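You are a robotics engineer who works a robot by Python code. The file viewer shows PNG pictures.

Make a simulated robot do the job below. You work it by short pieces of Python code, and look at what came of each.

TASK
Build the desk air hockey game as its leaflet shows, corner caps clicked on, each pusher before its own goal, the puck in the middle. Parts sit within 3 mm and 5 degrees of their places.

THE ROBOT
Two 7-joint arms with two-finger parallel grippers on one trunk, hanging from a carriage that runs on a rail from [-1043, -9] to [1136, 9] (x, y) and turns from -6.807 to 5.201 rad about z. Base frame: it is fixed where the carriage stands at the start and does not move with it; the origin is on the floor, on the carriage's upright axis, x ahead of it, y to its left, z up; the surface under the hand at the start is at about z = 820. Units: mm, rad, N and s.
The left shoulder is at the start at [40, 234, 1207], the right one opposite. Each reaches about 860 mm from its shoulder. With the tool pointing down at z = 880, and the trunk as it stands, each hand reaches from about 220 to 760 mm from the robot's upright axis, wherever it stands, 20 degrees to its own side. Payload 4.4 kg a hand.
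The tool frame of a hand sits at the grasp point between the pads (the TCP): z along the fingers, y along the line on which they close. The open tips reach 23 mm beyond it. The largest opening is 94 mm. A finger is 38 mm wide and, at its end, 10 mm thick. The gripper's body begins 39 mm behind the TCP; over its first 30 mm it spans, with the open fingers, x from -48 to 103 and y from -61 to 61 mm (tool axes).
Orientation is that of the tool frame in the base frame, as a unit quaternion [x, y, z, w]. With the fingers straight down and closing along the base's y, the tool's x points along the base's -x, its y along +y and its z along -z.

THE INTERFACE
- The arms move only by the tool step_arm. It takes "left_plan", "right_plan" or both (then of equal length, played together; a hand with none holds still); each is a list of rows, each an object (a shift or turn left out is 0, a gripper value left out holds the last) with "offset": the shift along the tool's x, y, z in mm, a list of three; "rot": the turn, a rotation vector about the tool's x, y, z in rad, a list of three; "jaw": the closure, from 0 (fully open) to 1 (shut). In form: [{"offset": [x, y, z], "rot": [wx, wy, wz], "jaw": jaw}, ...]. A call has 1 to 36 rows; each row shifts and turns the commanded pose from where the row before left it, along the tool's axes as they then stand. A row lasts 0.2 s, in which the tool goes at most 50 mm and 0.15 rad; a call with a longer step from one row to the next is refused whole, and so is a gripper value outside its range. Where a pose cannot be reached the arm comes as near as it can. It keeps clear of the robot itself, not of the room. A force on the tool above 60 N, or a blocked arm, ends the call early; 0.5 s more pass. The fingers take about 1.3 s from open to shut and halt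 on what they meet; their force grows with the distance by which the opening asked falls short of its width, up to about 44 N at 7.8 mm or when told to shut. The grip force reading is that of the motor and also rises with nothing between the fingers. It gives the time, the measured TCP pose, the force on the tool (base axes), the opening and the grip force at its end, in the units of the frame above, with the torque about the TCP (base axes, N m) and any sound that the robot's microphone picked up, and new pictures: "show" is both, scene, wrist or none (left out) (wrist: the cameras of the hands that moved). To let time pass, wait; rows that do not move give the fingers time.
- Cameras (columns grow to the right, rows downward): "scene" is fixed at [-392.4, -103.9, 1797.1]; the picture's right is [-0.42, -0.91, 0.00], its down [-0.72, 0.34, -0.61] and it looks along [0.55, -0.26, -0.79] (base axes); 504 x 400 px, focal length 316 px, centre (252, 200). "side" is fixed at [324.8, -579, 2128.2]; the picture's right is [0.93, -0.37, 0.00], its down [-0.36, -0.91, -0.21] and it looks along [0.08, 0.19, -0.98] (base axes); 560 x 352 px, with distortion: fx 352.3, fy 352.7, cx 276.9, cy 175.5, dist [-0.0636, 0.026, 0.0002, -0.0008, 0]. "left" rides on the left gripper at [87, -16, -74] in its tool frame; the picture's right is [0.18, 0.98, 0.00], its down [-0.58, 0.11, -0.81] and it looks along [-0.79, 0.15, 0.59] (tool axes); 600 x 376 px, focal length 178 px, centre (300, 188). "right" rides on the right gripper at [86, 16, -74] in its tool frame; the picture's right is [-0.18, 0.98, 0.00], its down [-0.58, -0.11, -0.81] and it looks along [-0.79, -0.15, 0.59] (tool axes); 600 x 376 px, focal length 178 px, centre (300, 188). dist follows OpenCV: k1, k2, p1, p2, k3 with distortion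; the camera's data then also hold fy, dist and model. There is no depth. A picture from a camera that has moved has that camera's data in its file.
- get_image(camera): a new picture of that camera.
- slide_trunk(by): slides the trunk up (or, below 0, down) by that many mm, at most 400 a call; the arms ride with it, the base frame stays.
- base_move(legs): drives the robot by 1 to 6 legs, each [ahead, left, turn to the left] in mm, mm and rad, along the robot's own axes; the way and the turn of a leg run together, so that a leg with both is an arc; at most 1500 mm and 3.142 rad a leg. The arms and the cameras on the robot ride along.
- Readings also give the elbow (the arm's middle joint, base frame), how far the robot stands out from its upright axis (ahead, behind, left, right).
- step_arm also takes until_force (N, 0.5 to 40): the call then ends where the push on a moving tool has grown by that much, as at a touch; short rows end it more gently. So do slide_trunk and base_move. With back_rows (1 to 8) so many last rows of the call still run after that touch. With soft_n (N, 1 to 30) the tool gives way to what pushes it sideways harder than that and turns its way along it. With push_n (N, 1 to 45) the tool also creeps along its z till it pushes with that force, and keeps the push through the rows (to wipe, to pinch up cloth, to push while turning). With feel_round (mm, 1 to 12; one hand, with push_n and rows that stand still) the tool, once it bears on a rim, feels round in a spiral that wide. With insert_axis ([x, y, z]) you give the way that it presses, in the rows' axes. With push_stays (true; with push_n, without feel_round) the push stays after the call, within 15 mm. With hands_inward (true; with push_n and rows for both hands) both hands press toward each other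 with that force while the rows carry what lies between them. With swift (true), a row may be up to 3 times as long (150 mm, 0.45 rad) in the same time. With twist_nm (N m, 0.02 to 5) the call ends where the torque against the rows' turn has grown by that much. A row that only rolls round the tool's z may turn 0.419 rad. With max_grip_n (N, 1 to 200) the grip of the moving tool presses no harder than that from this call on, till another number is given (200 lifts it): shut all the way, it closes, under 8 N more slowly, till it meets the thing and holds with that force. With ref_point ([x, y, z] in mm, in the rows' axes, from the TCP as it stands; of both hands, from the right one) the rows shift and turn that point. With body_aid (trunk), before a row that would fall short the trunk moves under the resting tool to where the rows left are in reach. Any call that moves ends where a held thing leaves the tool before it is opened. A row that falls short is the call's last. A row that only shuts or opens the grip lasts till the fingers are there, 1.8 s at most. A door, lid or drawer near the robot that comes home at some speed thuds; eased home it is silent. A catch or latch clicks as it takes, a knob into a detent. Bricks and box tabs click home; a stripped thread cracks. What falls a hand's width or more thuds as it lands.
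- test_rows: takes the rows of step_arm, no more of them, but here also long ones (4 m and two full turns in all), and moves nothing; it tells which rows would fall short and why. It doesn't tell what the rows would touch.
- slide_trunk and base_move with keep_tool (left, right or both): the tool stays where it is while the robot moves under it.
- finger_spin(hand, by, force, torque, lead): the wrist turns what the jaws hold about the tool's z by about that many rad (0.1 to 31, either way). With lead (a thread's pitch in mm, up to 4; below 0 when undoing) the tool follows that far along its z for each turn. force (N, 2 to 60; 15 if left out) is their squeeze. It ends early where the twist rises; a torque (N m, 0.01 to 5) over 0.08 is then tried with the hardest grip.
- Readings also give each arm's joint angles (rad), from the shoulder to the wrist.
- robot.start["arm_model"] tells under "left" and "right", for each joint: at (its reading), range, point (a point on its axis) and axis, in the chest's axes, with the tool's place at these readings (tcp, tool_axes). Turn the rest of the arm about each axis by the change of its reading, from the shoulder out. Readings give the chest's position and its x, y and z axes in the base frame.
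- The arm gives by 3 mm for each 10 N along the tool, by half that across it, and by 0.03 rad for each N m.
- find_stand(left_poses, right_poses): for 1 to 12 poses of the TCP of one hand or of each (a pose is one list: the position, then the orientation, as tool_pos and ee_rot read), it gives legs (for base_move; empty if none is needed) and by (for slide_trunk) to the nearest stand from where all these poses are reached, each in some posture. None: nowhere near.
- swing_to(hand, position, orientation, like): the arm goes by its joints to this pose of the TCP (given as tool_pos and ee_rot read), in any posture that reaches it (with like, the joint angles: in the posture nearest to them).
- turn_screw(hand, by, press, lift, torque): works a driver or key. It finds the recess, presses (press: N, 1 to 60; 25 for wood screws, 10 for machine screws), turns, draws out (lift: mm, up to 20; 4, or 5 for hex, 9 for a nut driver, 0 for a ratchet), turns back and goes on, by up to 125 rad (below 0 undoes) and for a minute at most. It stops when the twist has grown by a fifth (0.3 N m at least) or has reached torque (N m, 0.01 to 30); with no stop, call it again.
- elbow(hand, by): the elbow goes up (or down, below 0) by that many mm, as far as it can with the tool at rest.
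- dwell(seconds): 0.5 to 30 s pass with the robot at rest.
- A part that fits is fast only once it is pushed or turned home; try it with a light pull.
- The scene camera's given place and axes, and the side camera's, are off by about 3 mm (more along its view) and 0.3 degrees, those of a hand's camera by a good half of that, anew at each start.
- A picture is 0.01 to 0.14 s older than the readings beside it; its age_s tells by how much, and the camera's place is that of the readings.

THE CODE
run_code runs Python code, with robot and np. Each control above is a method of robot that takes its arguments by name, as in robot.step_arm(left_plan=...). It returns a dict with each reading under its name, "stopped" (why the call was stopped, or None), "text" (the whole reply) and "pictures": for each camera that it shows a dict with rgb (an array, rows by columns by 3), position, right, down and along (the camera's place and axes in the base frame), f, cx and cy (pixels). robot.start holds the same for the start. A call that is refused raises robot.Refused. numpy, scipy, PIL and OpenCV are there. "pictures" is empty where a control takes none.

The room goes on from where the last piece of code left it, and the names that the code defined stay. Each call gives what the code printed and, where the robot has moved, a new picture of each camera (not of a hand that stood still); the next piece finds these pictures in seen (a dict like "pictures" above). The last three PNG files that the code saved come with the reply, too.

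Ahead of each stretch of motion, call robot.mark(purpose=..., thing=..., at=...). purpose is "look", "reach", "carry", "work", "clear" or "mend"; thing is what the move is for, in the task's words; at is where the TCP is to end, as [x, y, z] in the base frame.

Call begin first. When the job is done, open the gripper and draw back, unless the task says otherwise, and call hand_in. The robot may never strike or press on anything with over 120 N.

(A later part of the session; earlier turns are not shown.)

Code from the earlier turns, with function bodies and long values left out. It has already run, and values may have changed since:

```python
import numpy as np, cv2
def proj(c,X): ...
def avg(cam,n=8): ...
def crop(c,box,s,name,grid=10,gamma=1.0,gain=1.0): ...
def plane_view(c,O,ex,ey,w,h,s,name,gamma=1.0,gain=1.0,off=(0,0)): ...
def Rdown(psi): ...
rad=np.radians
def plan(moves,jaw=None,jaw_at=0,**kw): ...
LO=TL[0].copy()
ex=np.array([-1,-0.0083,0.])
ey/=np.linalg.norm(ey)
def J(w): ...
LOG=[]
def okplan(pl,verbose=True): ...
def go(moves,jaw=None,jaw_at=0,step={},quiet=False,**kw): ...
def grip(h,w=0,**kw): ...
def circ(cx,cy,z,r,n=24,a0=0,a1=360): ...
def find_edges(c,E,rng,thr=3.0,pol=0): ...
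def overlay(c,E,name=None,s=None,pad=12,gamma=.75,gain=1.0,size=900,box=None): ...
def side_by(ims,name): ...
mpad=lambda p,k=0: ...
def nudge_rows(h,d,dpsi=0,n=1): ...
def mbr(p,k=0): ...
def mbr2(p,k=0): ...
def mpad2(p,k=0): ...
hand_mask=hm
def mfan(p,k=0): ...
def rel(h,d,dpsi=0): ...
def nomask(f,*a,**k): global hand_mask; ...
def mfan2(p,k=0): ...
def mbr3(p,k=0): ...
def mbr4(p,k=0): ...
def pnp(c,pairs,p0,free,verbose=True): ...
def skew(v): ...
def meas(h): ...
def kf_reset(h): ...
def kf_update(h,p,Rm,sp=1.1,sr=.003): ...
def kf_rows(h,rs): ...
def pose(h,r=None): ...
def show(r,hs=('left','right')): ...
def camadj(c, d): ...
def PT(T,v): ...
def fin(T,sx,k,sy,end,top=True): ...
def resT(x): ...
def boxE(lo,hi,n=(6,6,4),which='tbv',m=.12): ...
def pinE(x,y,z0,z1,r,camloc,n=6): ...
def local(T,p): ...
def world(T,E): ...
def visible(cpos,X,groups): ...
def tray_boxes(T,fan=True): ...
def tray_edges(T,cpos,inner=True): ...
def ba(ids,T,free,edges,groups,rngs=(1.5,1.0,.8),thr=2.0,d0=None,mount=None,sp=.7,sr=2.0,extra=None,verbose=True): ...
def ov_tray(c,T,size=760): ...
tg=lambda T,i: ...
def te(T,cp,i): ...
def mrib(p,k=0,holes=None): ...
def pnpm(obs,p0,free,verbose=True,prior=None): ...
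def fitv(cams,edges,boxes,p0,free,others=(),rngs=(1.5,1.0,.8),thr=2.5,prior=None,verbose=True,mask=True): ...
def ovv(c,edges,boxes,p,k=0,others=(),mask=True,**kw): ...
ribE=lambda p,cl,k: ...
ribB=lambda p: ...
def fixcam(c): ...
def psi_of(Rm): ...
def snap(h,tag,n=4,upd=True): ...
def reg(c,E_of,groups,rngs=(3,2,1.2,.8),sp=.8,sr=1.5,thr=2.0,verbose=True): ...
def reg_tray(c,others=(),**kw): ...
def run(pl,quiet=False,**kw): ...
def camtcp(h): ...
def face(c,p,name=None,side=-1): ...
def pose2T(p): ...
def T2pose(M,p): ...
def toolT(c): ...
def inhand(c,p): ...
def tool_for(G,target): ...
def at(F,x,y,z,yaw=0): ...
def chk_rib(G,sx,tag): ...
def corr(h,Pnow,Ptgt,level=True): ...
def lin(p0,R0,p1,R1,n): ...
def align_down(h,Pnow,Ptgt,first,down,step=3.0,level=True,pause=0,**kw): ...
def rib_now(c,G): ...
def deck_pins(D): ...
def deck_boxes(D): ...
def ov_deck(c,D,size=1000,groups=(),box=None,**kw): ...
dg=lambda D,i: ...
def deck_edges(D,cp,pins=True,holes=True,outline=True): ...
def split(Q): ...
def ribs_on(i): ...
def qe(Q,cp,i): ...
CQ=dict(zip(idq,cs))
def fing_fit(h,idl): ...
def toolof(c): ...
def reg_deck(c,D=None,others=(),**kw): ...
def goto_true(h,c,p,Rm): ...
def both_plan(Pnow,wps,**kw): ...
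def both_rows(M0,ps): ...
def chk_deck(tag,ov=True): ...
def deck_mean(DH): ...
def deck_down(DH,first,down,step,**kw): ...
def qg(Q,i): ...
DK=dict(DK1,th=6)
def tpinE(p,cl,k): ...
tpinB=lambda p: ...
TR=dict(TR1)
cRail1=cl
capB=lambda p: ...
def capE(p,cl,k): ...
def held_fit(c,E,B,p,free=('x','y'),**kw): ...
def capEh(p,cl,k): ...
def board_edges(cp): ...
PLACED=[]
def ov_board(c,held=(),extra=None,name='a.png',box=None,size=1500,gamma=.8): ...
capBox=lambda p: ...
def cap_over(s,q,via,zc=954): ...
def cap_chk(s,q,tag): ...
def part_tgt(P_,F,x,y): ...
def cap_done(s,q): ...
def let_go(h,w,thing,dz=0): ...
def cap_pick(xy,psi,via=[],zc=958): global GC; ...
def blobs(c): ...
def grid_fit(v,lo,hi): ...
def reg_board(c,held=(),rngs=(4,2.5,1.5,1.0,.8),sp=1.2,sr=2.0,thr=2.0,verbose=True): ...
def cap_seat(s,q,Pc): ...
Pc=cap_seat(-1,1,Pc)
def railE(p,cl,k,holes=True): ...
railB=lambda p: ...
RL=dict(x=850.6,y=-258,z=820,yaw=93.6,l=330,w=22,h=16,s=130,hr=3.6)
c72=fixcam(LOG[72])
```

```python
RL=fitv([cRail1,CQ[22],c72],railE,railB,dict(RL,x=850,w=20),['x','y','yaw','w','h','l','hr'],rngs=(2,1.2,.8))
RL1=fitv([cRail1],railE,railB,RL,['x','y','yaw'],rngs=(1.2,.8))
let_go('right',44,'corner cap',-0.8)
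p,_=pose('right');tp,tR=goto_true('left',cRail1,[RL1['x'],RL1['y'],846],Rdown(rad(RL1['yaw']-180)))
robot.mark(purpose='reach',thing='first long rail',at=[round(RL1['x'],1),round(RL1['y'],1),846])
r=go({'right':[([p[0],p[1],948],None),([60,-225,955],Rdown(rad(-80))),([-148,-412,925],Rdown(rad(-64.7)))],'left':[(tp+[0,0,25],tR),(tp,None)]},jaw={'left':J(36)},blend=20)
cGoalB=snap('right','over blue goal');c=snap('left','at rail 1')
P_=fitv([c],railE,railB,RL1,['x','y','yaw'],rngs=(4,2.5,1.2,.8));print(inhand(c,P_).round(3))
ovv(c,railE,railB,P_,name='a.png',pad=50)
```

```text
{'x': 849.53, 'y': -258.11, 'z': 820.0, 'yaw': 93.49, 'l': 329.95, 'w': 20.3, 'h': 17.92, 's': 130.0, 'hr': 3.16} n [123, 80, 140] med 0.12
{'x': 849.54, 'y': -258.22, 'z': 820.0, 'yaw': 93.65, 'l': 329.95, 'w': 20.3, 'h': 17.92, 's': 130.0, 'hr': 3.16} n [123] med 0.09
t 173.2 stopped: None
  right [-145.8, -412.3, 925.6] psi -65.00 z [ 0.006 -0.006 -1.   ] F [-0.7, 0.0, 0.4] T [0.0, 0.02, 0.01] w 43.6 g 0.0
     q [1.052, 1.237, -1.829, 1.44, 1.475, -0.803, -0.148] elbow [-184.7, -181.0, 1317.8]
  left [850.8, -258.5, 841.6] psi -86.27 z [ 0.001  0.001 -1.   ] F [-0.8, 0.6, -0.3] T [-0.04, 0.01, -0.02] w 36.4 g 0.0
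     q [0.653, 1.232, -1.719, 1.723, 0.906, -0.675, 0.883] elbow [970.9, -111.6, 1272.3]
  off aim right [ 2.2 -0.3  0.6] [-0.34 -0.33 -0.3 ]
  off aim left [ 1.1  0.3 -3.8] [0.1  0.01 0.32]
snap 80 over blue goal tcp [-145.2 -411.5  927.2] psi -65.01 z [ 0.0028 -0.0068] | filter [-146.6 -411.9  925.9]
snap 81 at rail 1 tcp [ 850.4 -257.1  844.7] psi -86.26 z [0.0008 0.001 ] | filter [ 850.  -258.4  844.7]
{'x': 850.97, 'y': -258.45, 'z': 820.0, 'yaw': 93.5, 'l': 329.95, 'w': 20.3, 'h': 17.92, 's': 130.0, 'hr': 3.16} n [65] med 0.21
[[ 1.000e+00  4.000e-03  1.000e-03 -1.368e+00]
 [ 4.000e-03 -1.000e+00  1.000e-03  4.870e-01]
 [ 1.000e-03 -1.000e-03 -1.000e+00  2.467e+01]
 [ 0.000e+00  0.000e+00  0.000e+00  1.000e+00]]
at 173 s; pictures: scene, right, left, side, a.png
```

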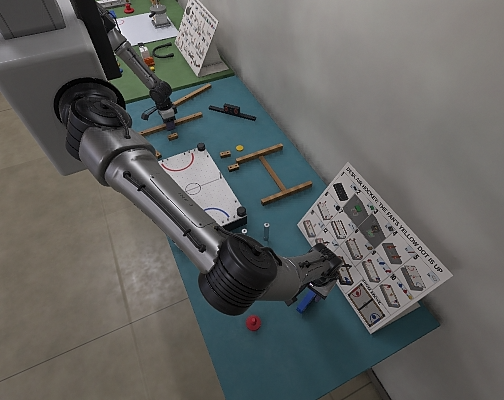

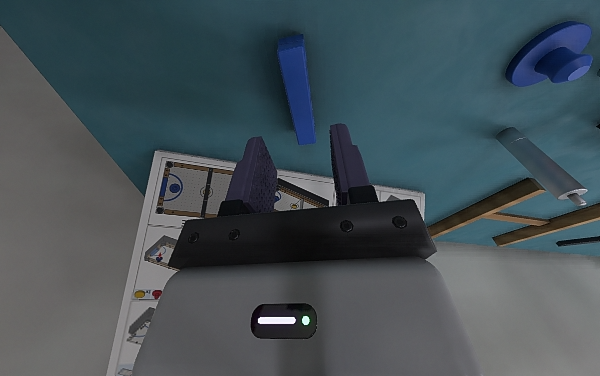

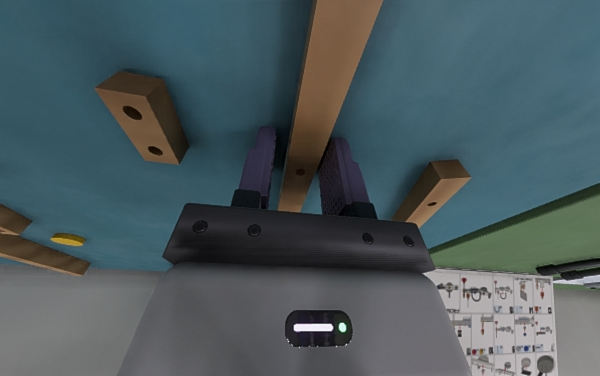

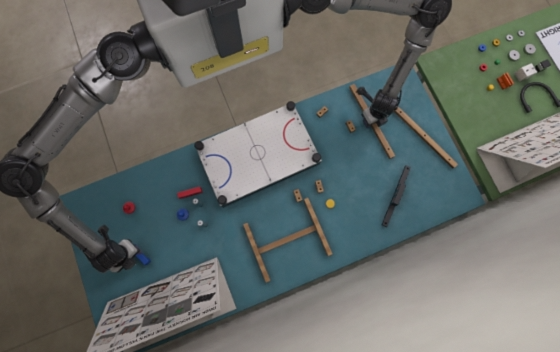

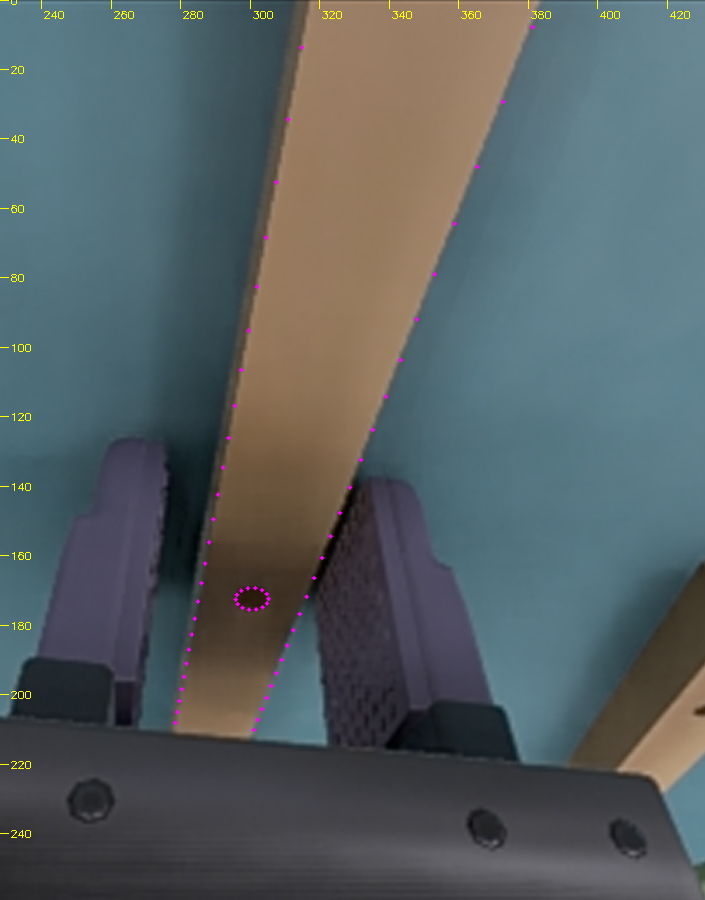

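```python
import inspect
cs=avg('scene',4);cd=avg('side',4);cl_=avg('left',4)
side_by([crop(cs,(0,0,504,400),1.6,None,grid=0),crop(cd,(0,0,560,352),1.8,None,grid=0)],'a.png')
crop(cl_,(0,0,600,376),2,'b.png',grid=0)
print([(i,c['tag']) for i,c in enumerate(LOG)])
print(LO,ex,ey)
```

```text
[(0, 'start'), (1, 'start'), (2, 'start'), (3, 'start'), (4, 'over pad'), (5, 'over pad'), (6, 'at pad'), (7, 'pad held'), (8, 'pad over bracket'), (9, 'pad at rim'), (10, 'pad in'), (11, 'pad in'), (12, 'pad in'), (13, 'pad released'), (14, 'over fan'), (15, 'fan held'), (16, 'fan over bracket'), (17, 'fan in'), (18, 'fan in'), (19, 'fan in'), (20, 'fan released'), (21, 'over deck end'), (22, 'over rib A'), (23, 'at rib A'), (24, 'rib A held'), (25, 'rib A over slot'), (26, 'rib A at fins'), (27, 'rib A in'), (28, 'rib A in'), (29, 'rib A in'), (30, 'at rib B'), (31, 'rib B held'), (32, 'rib B over slot'), (33, 'rib B in'), (34, 'rib B in'), (35, 'over deck end'), (36, 'over deck end'), (37, 'over deck end'), (38, 'at deck pins'), (39, 'at deck pins'), (40, 'at deck pins'), (41, 'at deck pins'), (42, 'deck held'), (43, 'deck held'), (44, 'deck lifted'), (45, 'deck lifted'), (46, 'deck over tray'), (47, 'deck over tray'), (48, 'deck on pins'), (49, 'deck on pins'), (50, 'deck seated'), (51, 'deck seated'), (52, 'deck let go'), (53, 'deck let go'), (54, 'over cap 4'), (55, 'over rail 1'), (56, 'cap held'), (57, 'cap over pin'), (58, 'cap on pin'), (59, 'cap pressed'), (60, 'cap pulled'), (61, 'cap pulled'), (62, 'over cap'), (63, 'cap held'), (64, 'cap over pin'), (65, 'cap over pin'), (66, 'cap on pin'), (67, 'cap pulled'), (68, 'cap pulled'), (69, 'cap pulled'), (70, 'over cap'), (71, 'cap held'), (72, 'cap over pin'), (73, 'cap on pin'), (74, 'cap pulled'), (75, 'over cap'), (76, 'cap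 held'), (77, 'cap over pin'), (78, 'cap on pin'), (79, 'cap pulled'), (80, 'over blue goal'), (81, 'at rail 1')]
[ 114.09878952 -672.56516857 1089.60265584] [-1.     -0.0083  0.    ] [-0.00396452  0.47748745 -0.87862962]
at 173 s; pictures: a.png, b.png
```

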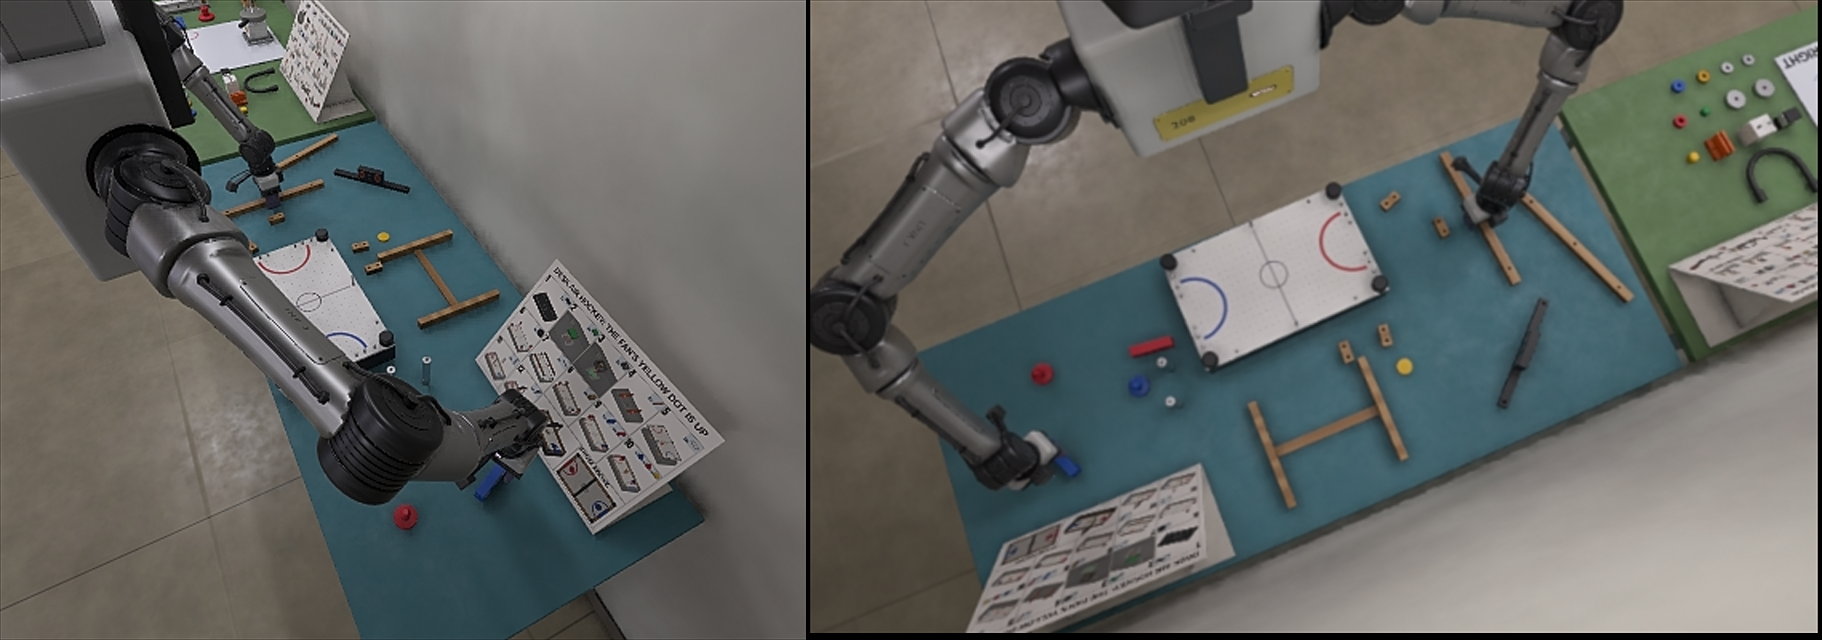

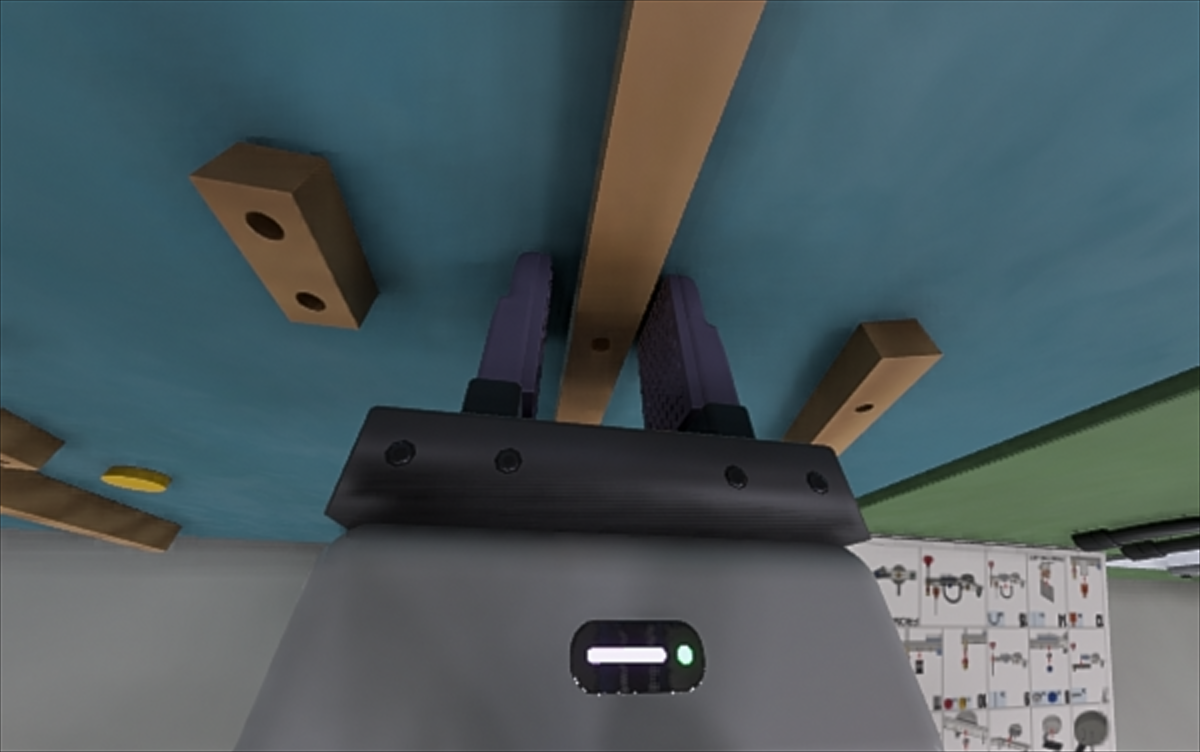

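```python
plane_view(fixcam(LOG[80]),LO,ex,ey,215,300,4.5,'a.png',off=(215,0),gamma=.9)
plane_view(fixcam(LOG[54]),LO,ex,ey,430,300,3.5,'b.png',off=(0,0),gamma=.9)
plane_view(fixcam(LOG[57]),LO,ex,ey,430,300,3.5,'c.png',off=(0,0),gamma=.9)
```

```text
at 173 s; pictures: a.png, b.png, c.png
```

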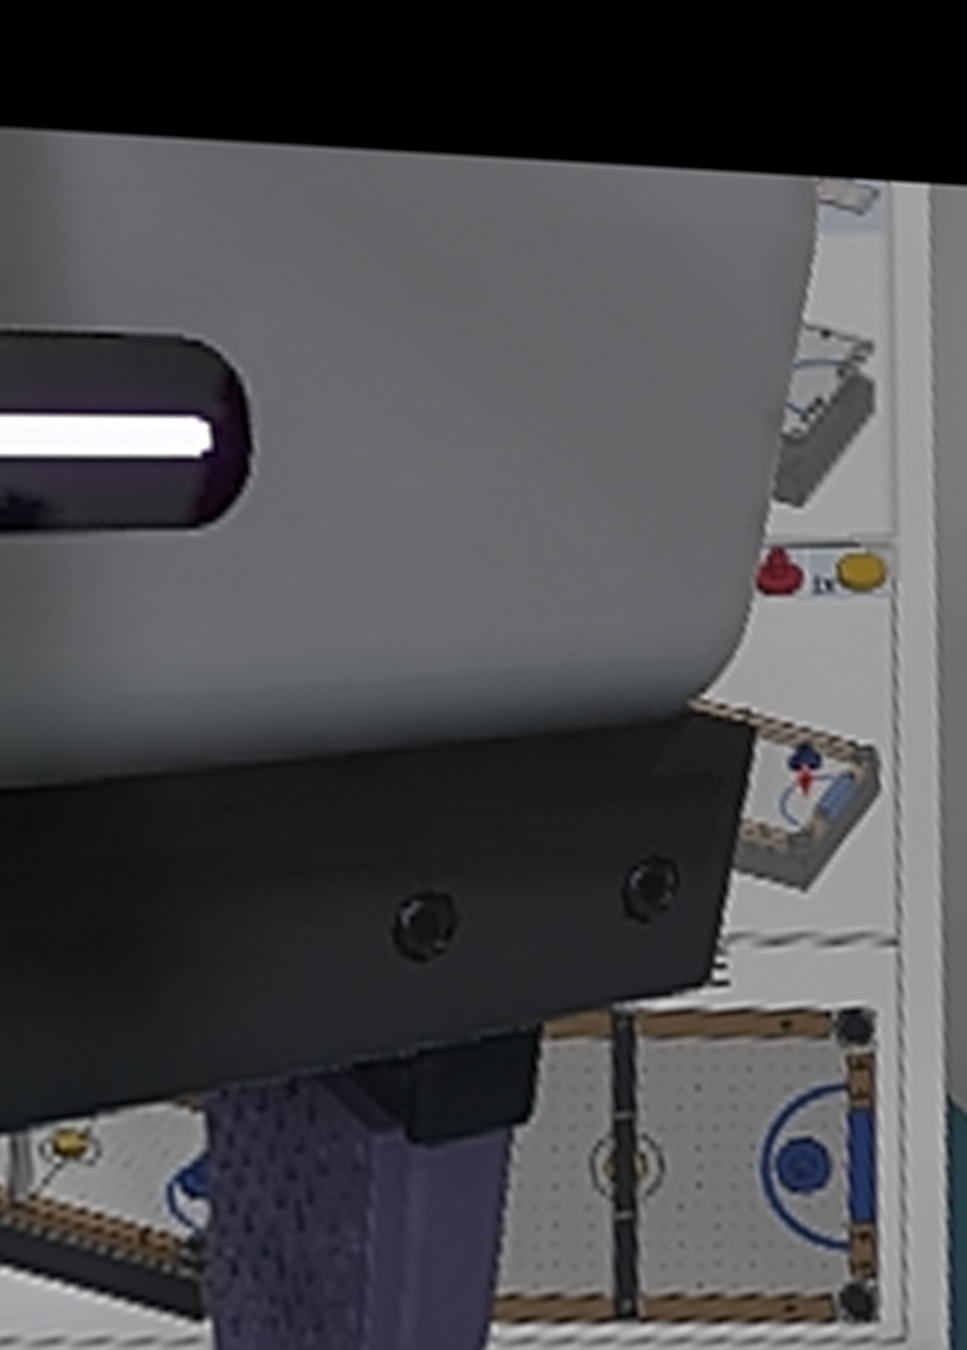

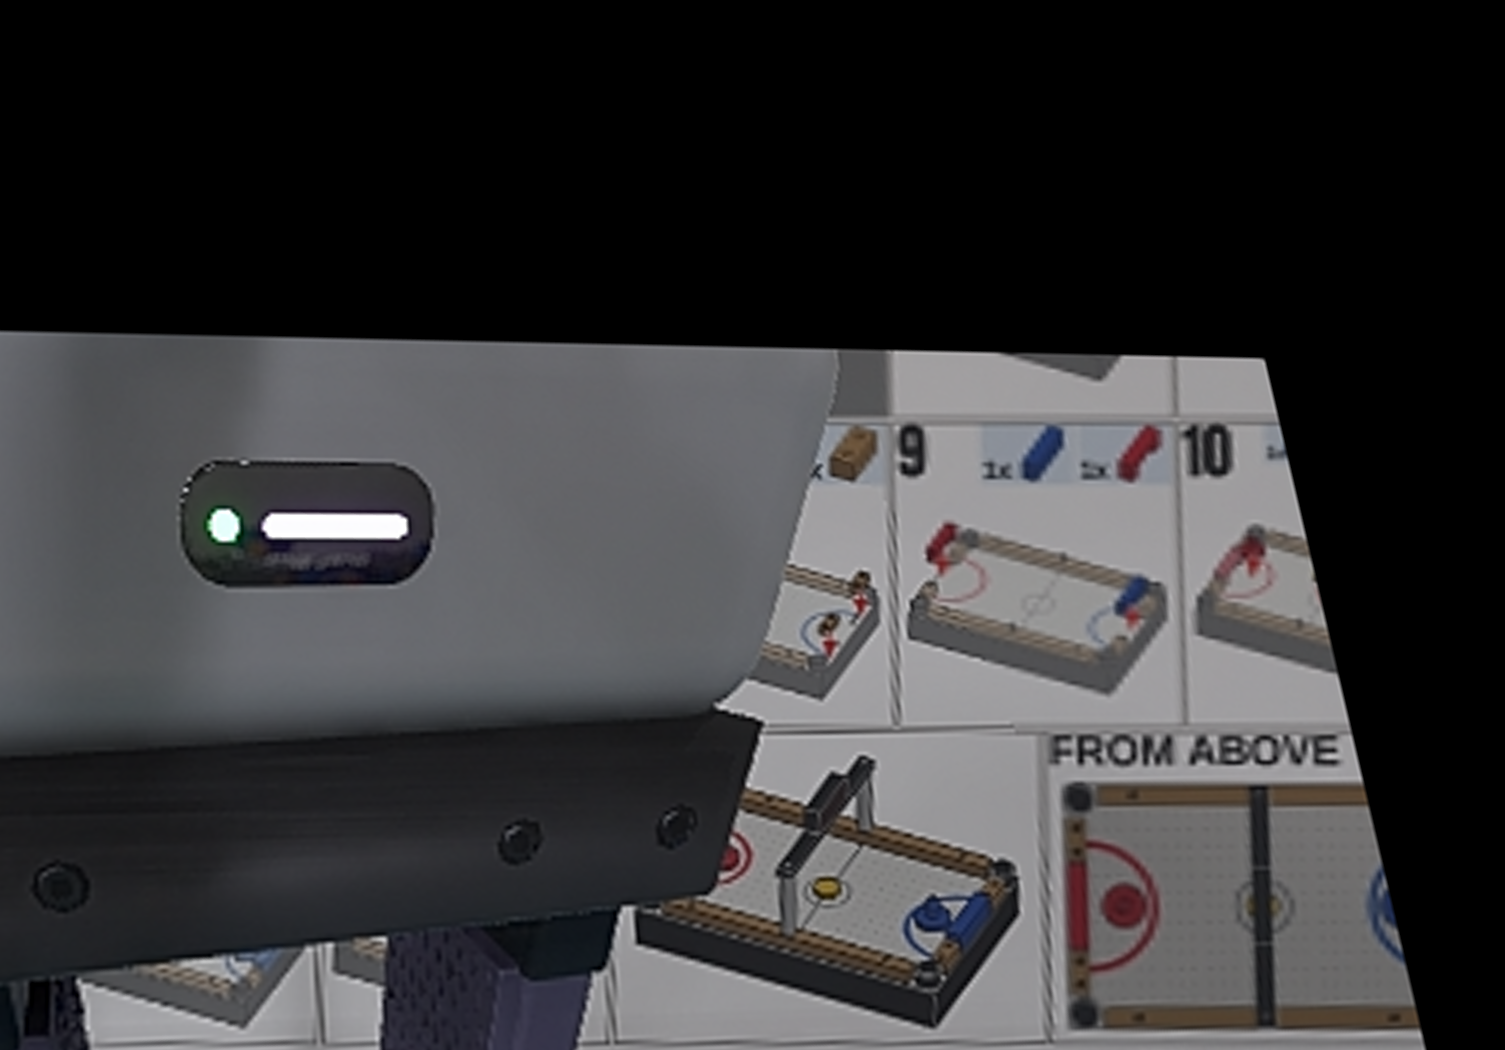

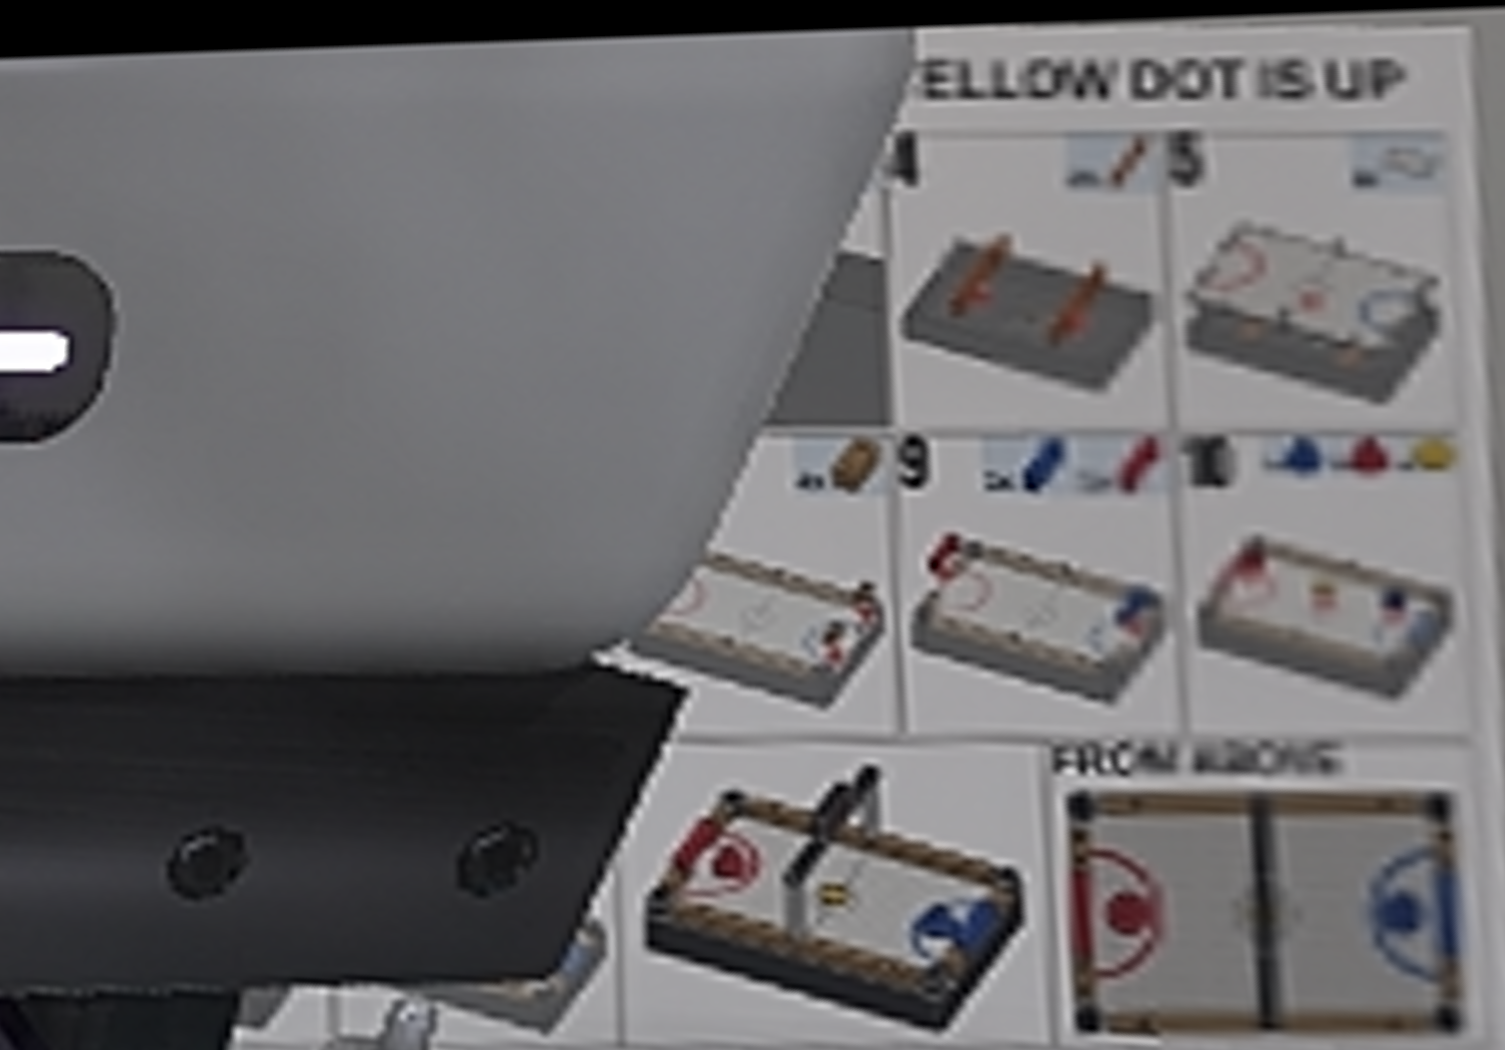

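```python
h='left'
robot.mark(purpose='reach',thing='long rail',at=[850.4,-257.1,844.7])
r=run({'left_plan':[{'jaw':1.0}]})
c=snap('left','rail 1 held')
Pn=fitv([c],railE,railB,dict(P_),['x','y','yaw'],rngs=(4,2.5,1.5,1))
G=inhand(c,Pn);print(G[:3,3],T2pose(G,{}))
ovv(c,railE,railB,Pn,name='a.png',size=1200)
for sy in(114,-114):
    tg=dict(Pn,**at(DK,0,sy,48,0));p1,R1=tool_for(G,tg);print(sy,p1,psi_of(R1))
    p0,R0=pose('left')
    pl=plan({'left':[(p0+[0,0,70],None),((p0[0]-60,p0[1],p1[2]+10),Rdown(rad(-100))),(p1+[60,0,10],Rdown(rad(-170))),(p1,R1)]});print(len(pl['left_plan']),okplan(pl))
print(r['text'])
```

```text
t 173.9 stopped: None
  left [850.4, -258.7, 842.9] psi -86.27 z [ 0.001  0.001 -1.   ] F [-0.5, 1.4, 0.3] T [-0.03, 0.0, -0.01] w 19.7 g 43.8
     q [0.654, 1.23, -1.719, 1.721, 0.908, -0.675, 0.883] elbow [970.4, -110.8, 1271.6]
  >> left_mean force [0.03, 0.23, 0.24]
  >> right_mean force [-0.31, 0.1, 0.06]
  off aim left [ 0.4 -0.3 -1.8] [0.09 0.   0.27]
snap 82 rail 1 held tcp [ 850.3 -257.4  844.2] psi -86.22 z [0.0006 0.0011] | filter [ 850.1 -258.2  844.4]
{'x': 850.45, 'y': -257.67, 'z': 820.0, 'yaw': 93.48, 'l': 329.95, 'w': 20.3, 'h': 17.92, 's': 130.0, 'hr': 3.16} n [38] med 0.25
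[-0.28024005  0.10930121 24.1580857 ] {'x': np.float64(-0.2802400462651349), 'y': np.float64(0.10930120562090906), 'z': np.float64(24.158085695100567), 'rx': np.float64(-179.96311591042698), 'ry': np.float64(-0.05903558085183663), 'yaw': np.float64(0.30057178938901624)}
114 [ 381.79159625 -113.36424412  953.55182316] -177.350078375672
16 True
-114 [ 391.13771213 -341.17260682  953.55182316] -177.350078375672
16 True
time_s: 173.9
left_tool_pos: [850.4, -258.7, 842.9]
left_ee_rot: [0.684, 0.73, 0.001, 0.0]
left_ft_force: [-0.5, 1.4, 0.3]
left_mean force: [0.03, 0.23, 0.24]
left_wrist_torque: [-0.03, 0.0, -0.01]
left_grip_width: 19.7
left_gripper_force: 43.8
left_joint angles: [0.654, 1.23, -1.719, 1.721, 0.908, -0.675, 0.883]
left_elbow: [970.4, -110.8, 1271.6]
right_tool_pos: [-145.8, -412.4, 925.6]
right_ee_rot: [0.537, 0.843, -0.002, 0.003]
right_ft_force: [0.7, 0.6, -0.1]
right_mean force: [-0.31, 0.1, 0.06]
right_wrist_torque: [-0.01, -0.01, 0.02]
right_grip_width: 43.6
right_gripper_force: 0.0
right_joint angles: [1.052, 1.237, -1.829, 1.44, 1.471, -0.803, -0.145]
right_elbow: [-184.7, -181.0, 1317.8]
left joints allow a turn about the tool's z of: [4.189, -2.269]
trunk travel left (down, up): [-534.0, 236.0]
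robot x, y, heading: [389.4, -0.4, -1.546]
stands out: [455.0, 94.0, 647.0, 644.0]
chest position: [390.6, 3.9, 1396.4]
chest axes: [[0.0252, -0.9997, 0.0], [0.9997, 0.0252, 0.0], [0.0, 0.0, 1.0]]
at 174 s; pictures: scene, left, side, a.png
```

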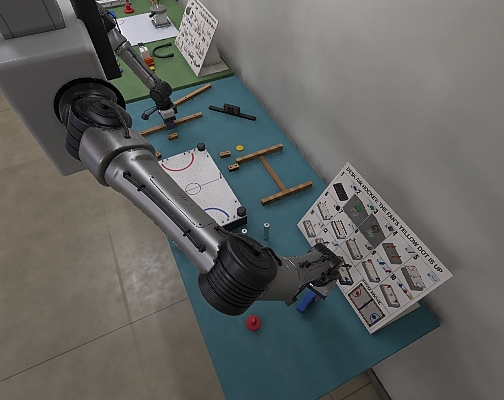

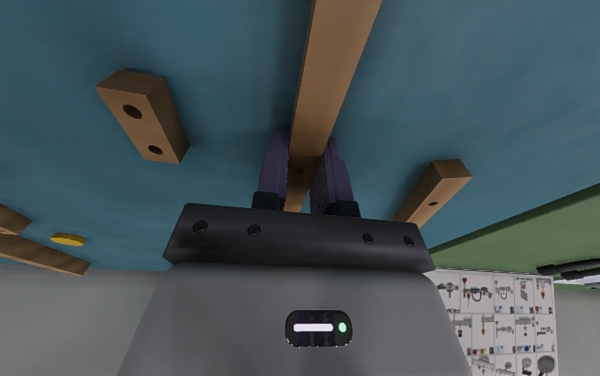

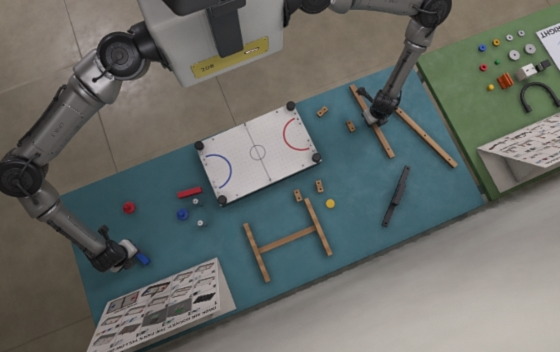

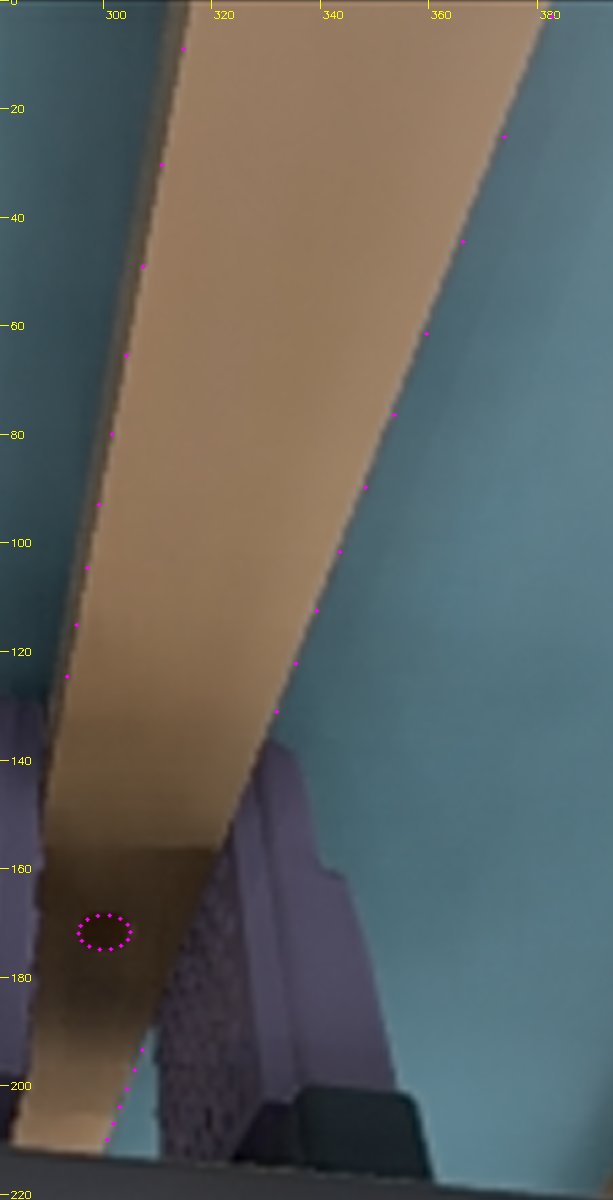

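```python
GR=G.copy()
tg=dict(Pn,**at(DK,0,-114,48,0));p1,R1=tool_for(GR,tg);p0,R0=pose('left')
robot.mark(purpose='carry',thing='long rail',at=PT(DK,(0,-114,24.5)).round(1).tolist())
r=go({'left':[(p0+[0,0,60],None),((p0[0]-70,p0[1]-15,p1[2]+8),Rdown(rad(-105))),(p1+[70,0,8],Rdown(rad(-172))),(p1,R1)]})
def held_pose(c,G,P): return T2pose(toolT(c)@G,P)
def look_held(h,tag,G,P,E,B,free=('x','y'),name='a.png',box=None,fit=True,**kw):
    c=snap(h,tag);Ph=held_pose(c,G,P);cc=reg_board(c,held=[(Ph,B(Ph))]);Ph=held_pose(cc,G,P)
    if fit:
        Ph=fitv([cc],E,B,Ph,list(free),**kw)
    print('part in deck frame',local(DK,[Ph['x'],Ph['y'],Ph['z']]).round(2),'yaw %.2f rx %.2f ry %.2f'%(Ph['yaw']-DK['yaw'],Ph.get('rx',0),Ph.get('ry',0)),'in hand',inhand(cc,Ph)[:3,3].round(2))
    Ex=world(Ph,E(Ph,local(Ph,cc['position']),0));Ex=Ex[visible(cc['position'],Ex[:,:3],[(Ph,B(Ph))])];Ex=Ex[hand_mask(cc,proj(cc,Ex[:,:3]))]
    ov_board(cc,[(Ph,B(Ph))],Ex,name=name,box=box)
    return cc,Ph
cc,Ph=look_held('left','rail 1 over pins',GR,Pn,railE,railB,box=(100,0,500,260))
```

```text
t 177.6 stopped: None
  left [393.5, -342.4, 951.3] psi -177.36 z [ 0.002  0.002 -1.   ] F [-0.1, -0.7, -0.1] T [-0.01, -0.03, 0.04] w 19.7 g 44.0
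     q [1.018, 0.284, -1.799, 1.82, 0.949, -1.368, 0.115] elbow [709.8, -337.9, 1196.6]
  off aim left [ 2.4 -1.2 -2.3] [ 0.15 -0.05 -0.02]
snap 83 rail 1 over pins tcp [ 393.2 -342.8  952.6] psi -177.24 z [-0.0023  0.0006] | filter [ 392.2 -342.   952.8]
  reg [ 0.3  0.1 -0.   1.9 -1.1 -3.6] sd [0.1 0.1 0.1 0.7 0.6 0.3] edges 116 dots 125 med 0.08 tcp [ 393.4 -342.3  952.4] psi -177.45 z [-0.0012  0.0026]
{'x': 393.02, 'y': -342.26, 'z': 928.28, 'yaw': 2.25, 'l': 329.95, 'w': 20.3, 'h': 17.92, 's': 130.0, 'hr': 3.16, 'rx': 0.19, 'ry': 0.12} n [38] med 0.29
part in deck frame [   2.09 -115.04   46.89] yaw -0.10 rx 0.19 ry 0.12 in hand [-0.37  0.05 24.16]
at 178 s; pictures: scene, left, side, a.png
```

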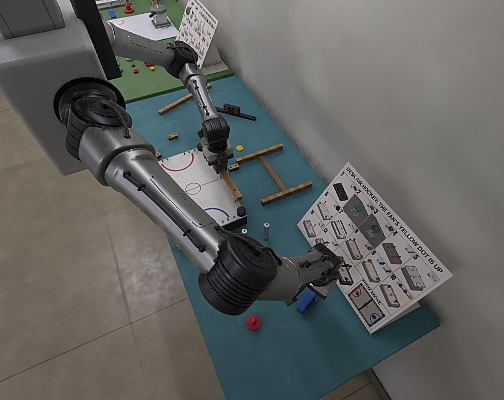

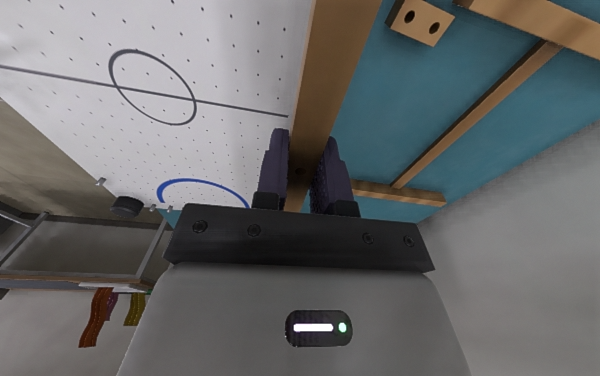

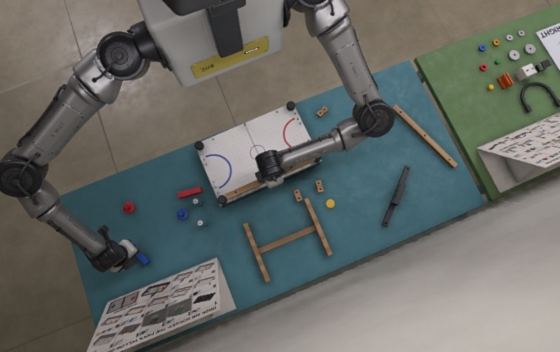

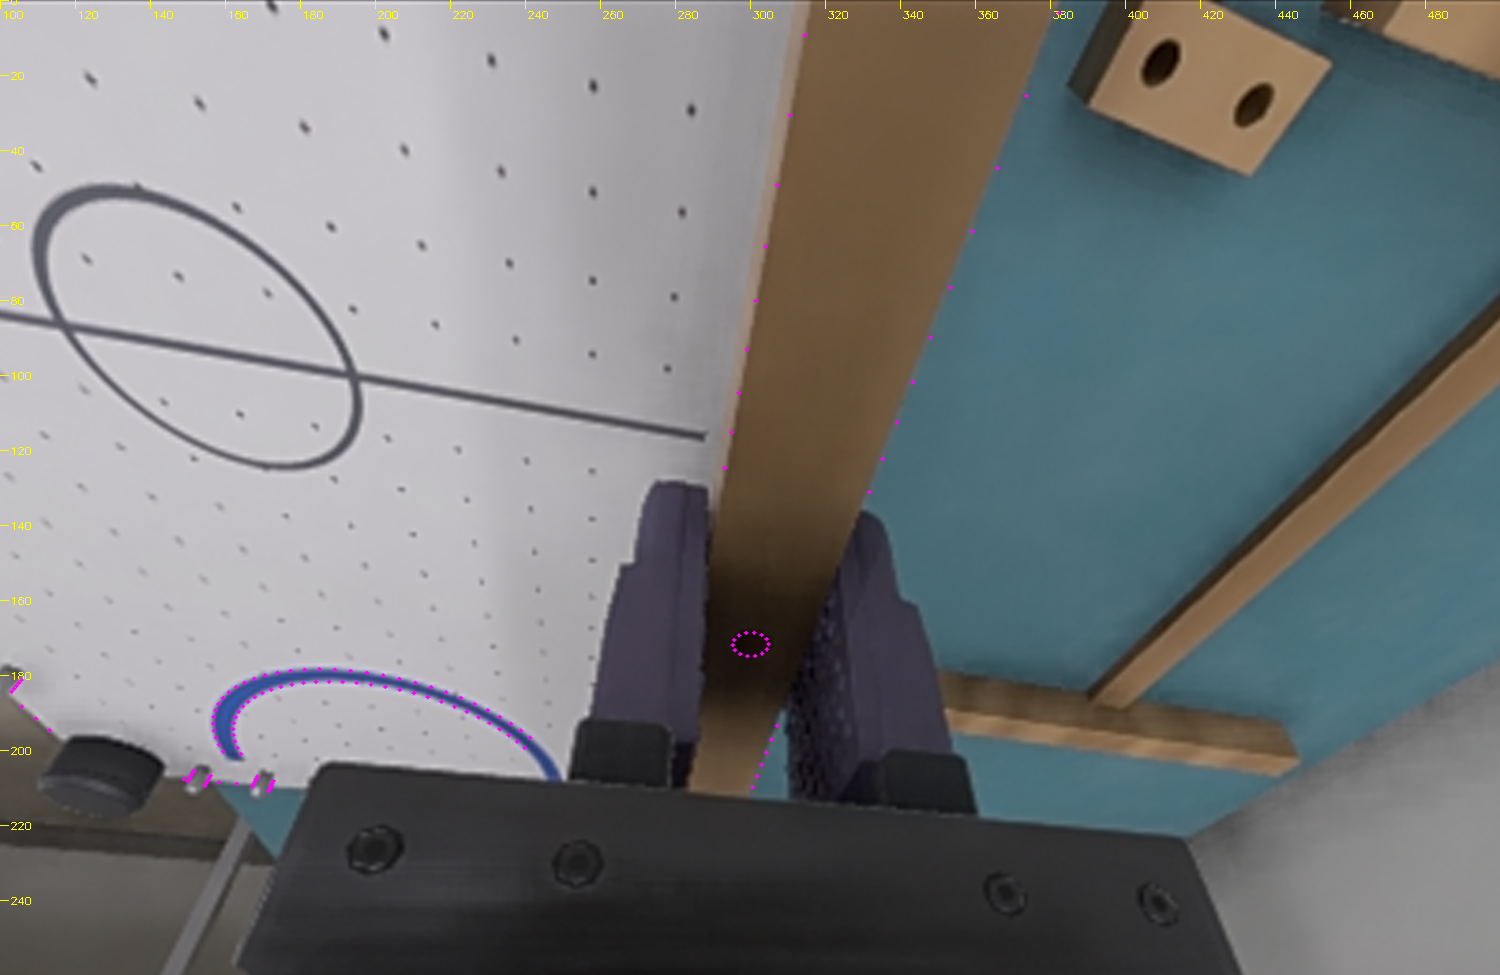

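```python
tg=dict(Ph,**at(DK,0,-114,0,0),rx=0,ry=0)
robot.mark(purpose='carry',thing='long rail',at=PT(DK,(0,-114,24.5)).round(1).tolist())
r=align_down('left',Ph,tg,3,28,step=3.5,level=True,until_force=3)
cc,Ph=look_held('left','rail 1 on tall pin',GR,Pn,railE,railB,box=(100,0,500,260))
```

```text
shift [-2.19  1.03 -3.  ] turn [-0.18 -0.13  0.1 ]
t 179.1 stopped: stopped in row 5 (left hand): the force on the tool changed by as much as was asked; the commanded pose now lies on the row's line, as far along as the tool got
  left [388.5, -339.4, 939.2] psi -177.36 z [ 0.002  0.002 -1.   ] F [0.2, 0.4, 0.5] T [0.01, -0.02, 0.0] w 19.7 g 44.6
     q [0.997, 0.269, -1.806, 1.791, 0.932, -1.354, 0.113] elbow [706.8, -337.0, 1193.0]
snap 84 rail 1 on tall pin tcp [ 389.8 -339.6  939.5] psi -177.24 z [-0.0004  0.0021] | filter [ 389.3 -339.5  939.4]
  reg [-0.7 -0.3  1.1  0.6 -0.2 -3.5] sd [0.1 0.1 0.1 0.7 0.7 0.3] edges 114 dots 111 med 0.10 tcp [ 389.  -339.6  940.6] psi -177.44 z [-0.0002  0.0026]
{'x': 389.1, 'y': -339.58, 'z': 916.4, 'yaw': 2.26, 'l': 329.95, 'w': 20.3, 'h': 17.92, 's': 130.0, 'hr': 3.16, 'rx': 0.19, 'ry': 0.06} n [38] med 0.35
part in deck frame [  -1.71 -112.2    35.01] yaw -0.09 rx 0.19 ry 0.06 in hand [ 0.09  0.07 24.16]
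at 179 s; pictures: scene, left, side, a.png
```

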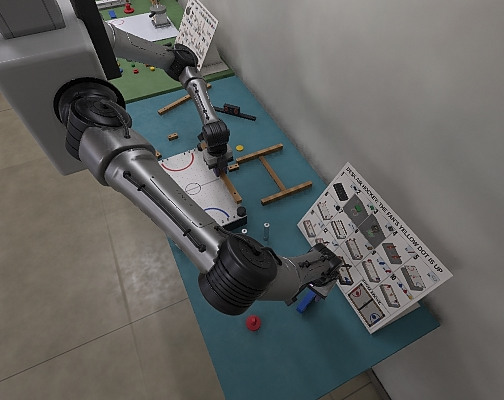

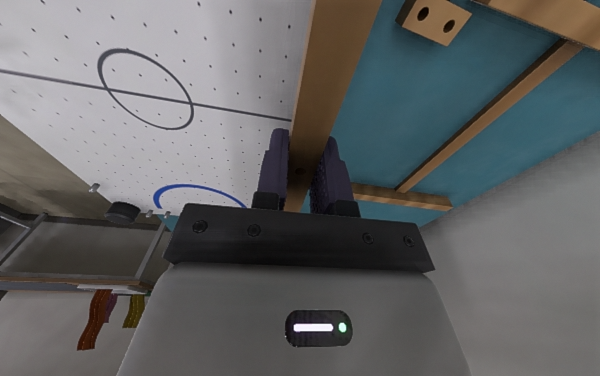

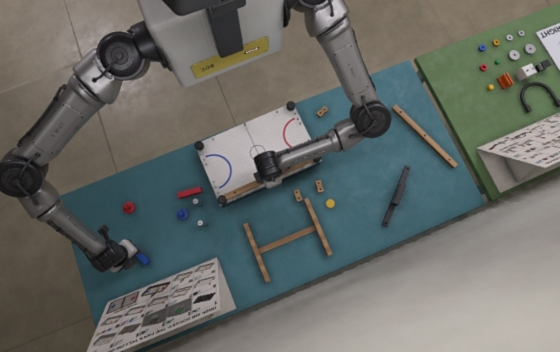

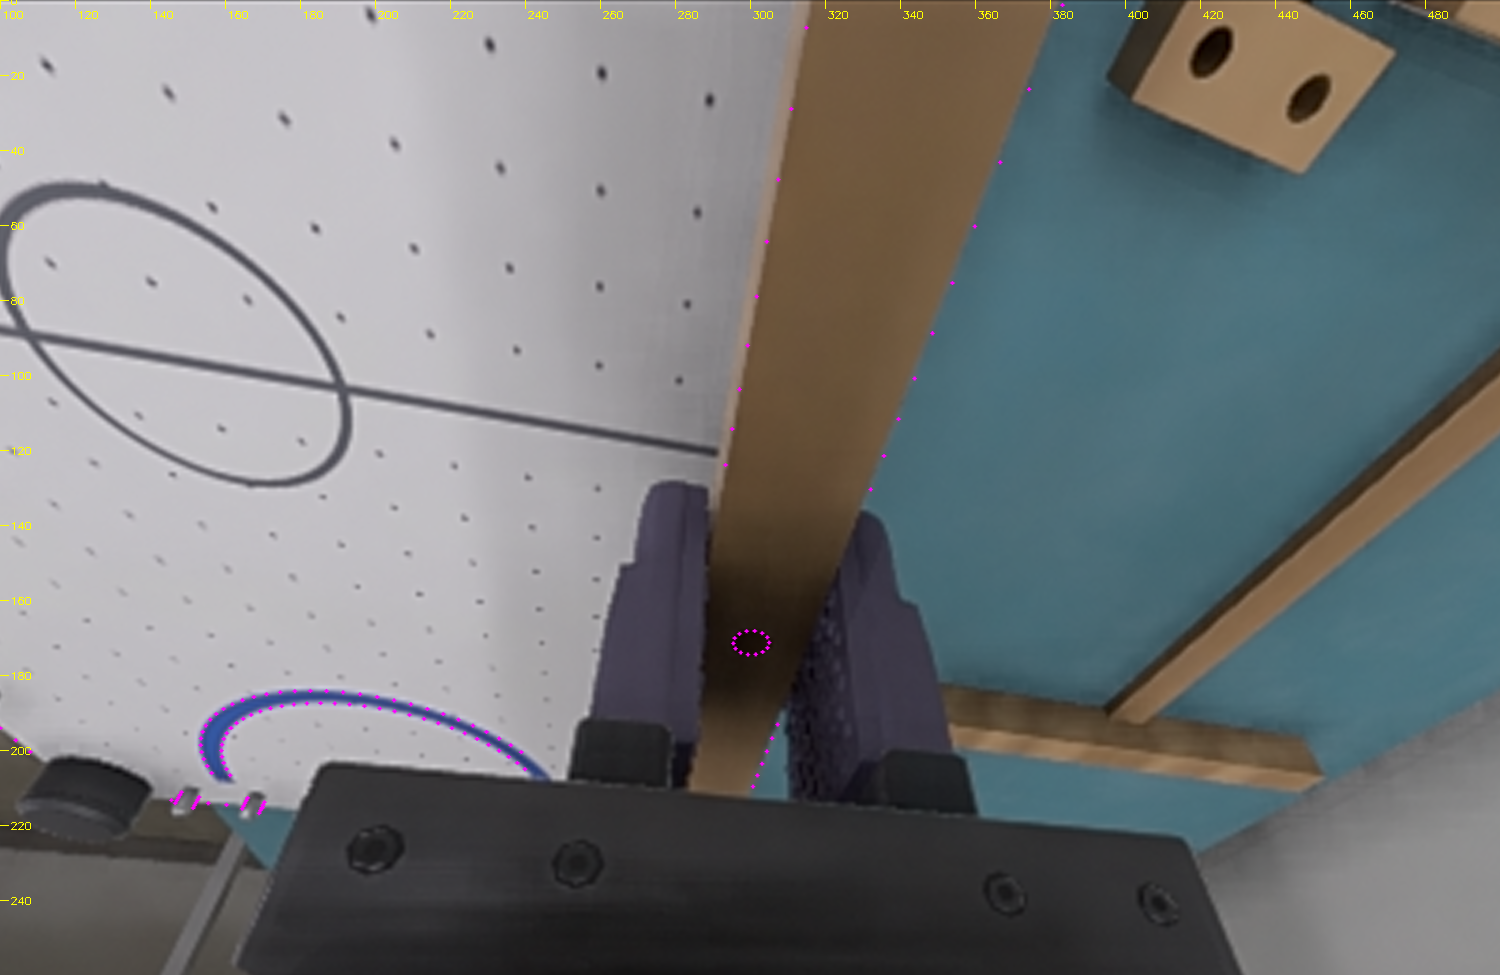

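```python
r=run({'left_plan':[{},{}]},push_n=4,feel_round=3)
cc,Ph=look_held('left','rail 1 felt',GR,Pn,railE,railB,box=(100,0,500,260))
```

```text
t 186.9 stopped: stopped in row 2 (left hand): it sank and bears again, or is held from two sides; the commanded pose is now the measured one
  left [391.6, -339.7, 904.5] psi -177.36 z [ 0.004  0.    -1.   ] F [-0.3, 0.1, 0.2] T [-0.01, -0.06, 0.02] w 19.7 g 44.4
     q [0.949, 0.255, -1.827, 1.703, 0.888, -1.299, 0.079] elbow [698.8, -326.1, 1174.8]
  > the left tool went since the first touch: [1.3, -0.3, -35.0]
  >> left_mean force [0.22, -0.08, 0.26]
  >> right_mean force [0.13, -0.07, 0.03]
snap 85 rail 1 felt tcp [ 392.1 -342.7  906.1] psi -177.27 z [ 0.0029 -0.0032] | filter [ 391.9 -341.6  905.5]
  reg [-1.4  1.3 -0.5  1.5  1.1 -3. ] sd [0.1 0.1 0.1 0.7 0.6 0.2] edges 97 dots 98 med 0.09 tcp [ 390.6 -341.   905.6] psi -177.44 z [ 0.0017 -0.0017]
{'x': 390.76, 'y': -341.11, 'z': 881.45, 'yaw': 2.26, 'l': 329.95, 'w': 20.3, 'h': 17.92, 's': 130.0, 'hr': 3.16, 'rx': -0.07, 'ry': -0.04} n [32] med 0.24
part in deck frame [-1.2000e-01 -1.1379e+02  6.0000e-02] yaw -0.09 rx -0.07 ry -0.04 in hand [ 0.13  0.04 24.16]
at 187 s; pictures: scene, left, side, a.png
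```

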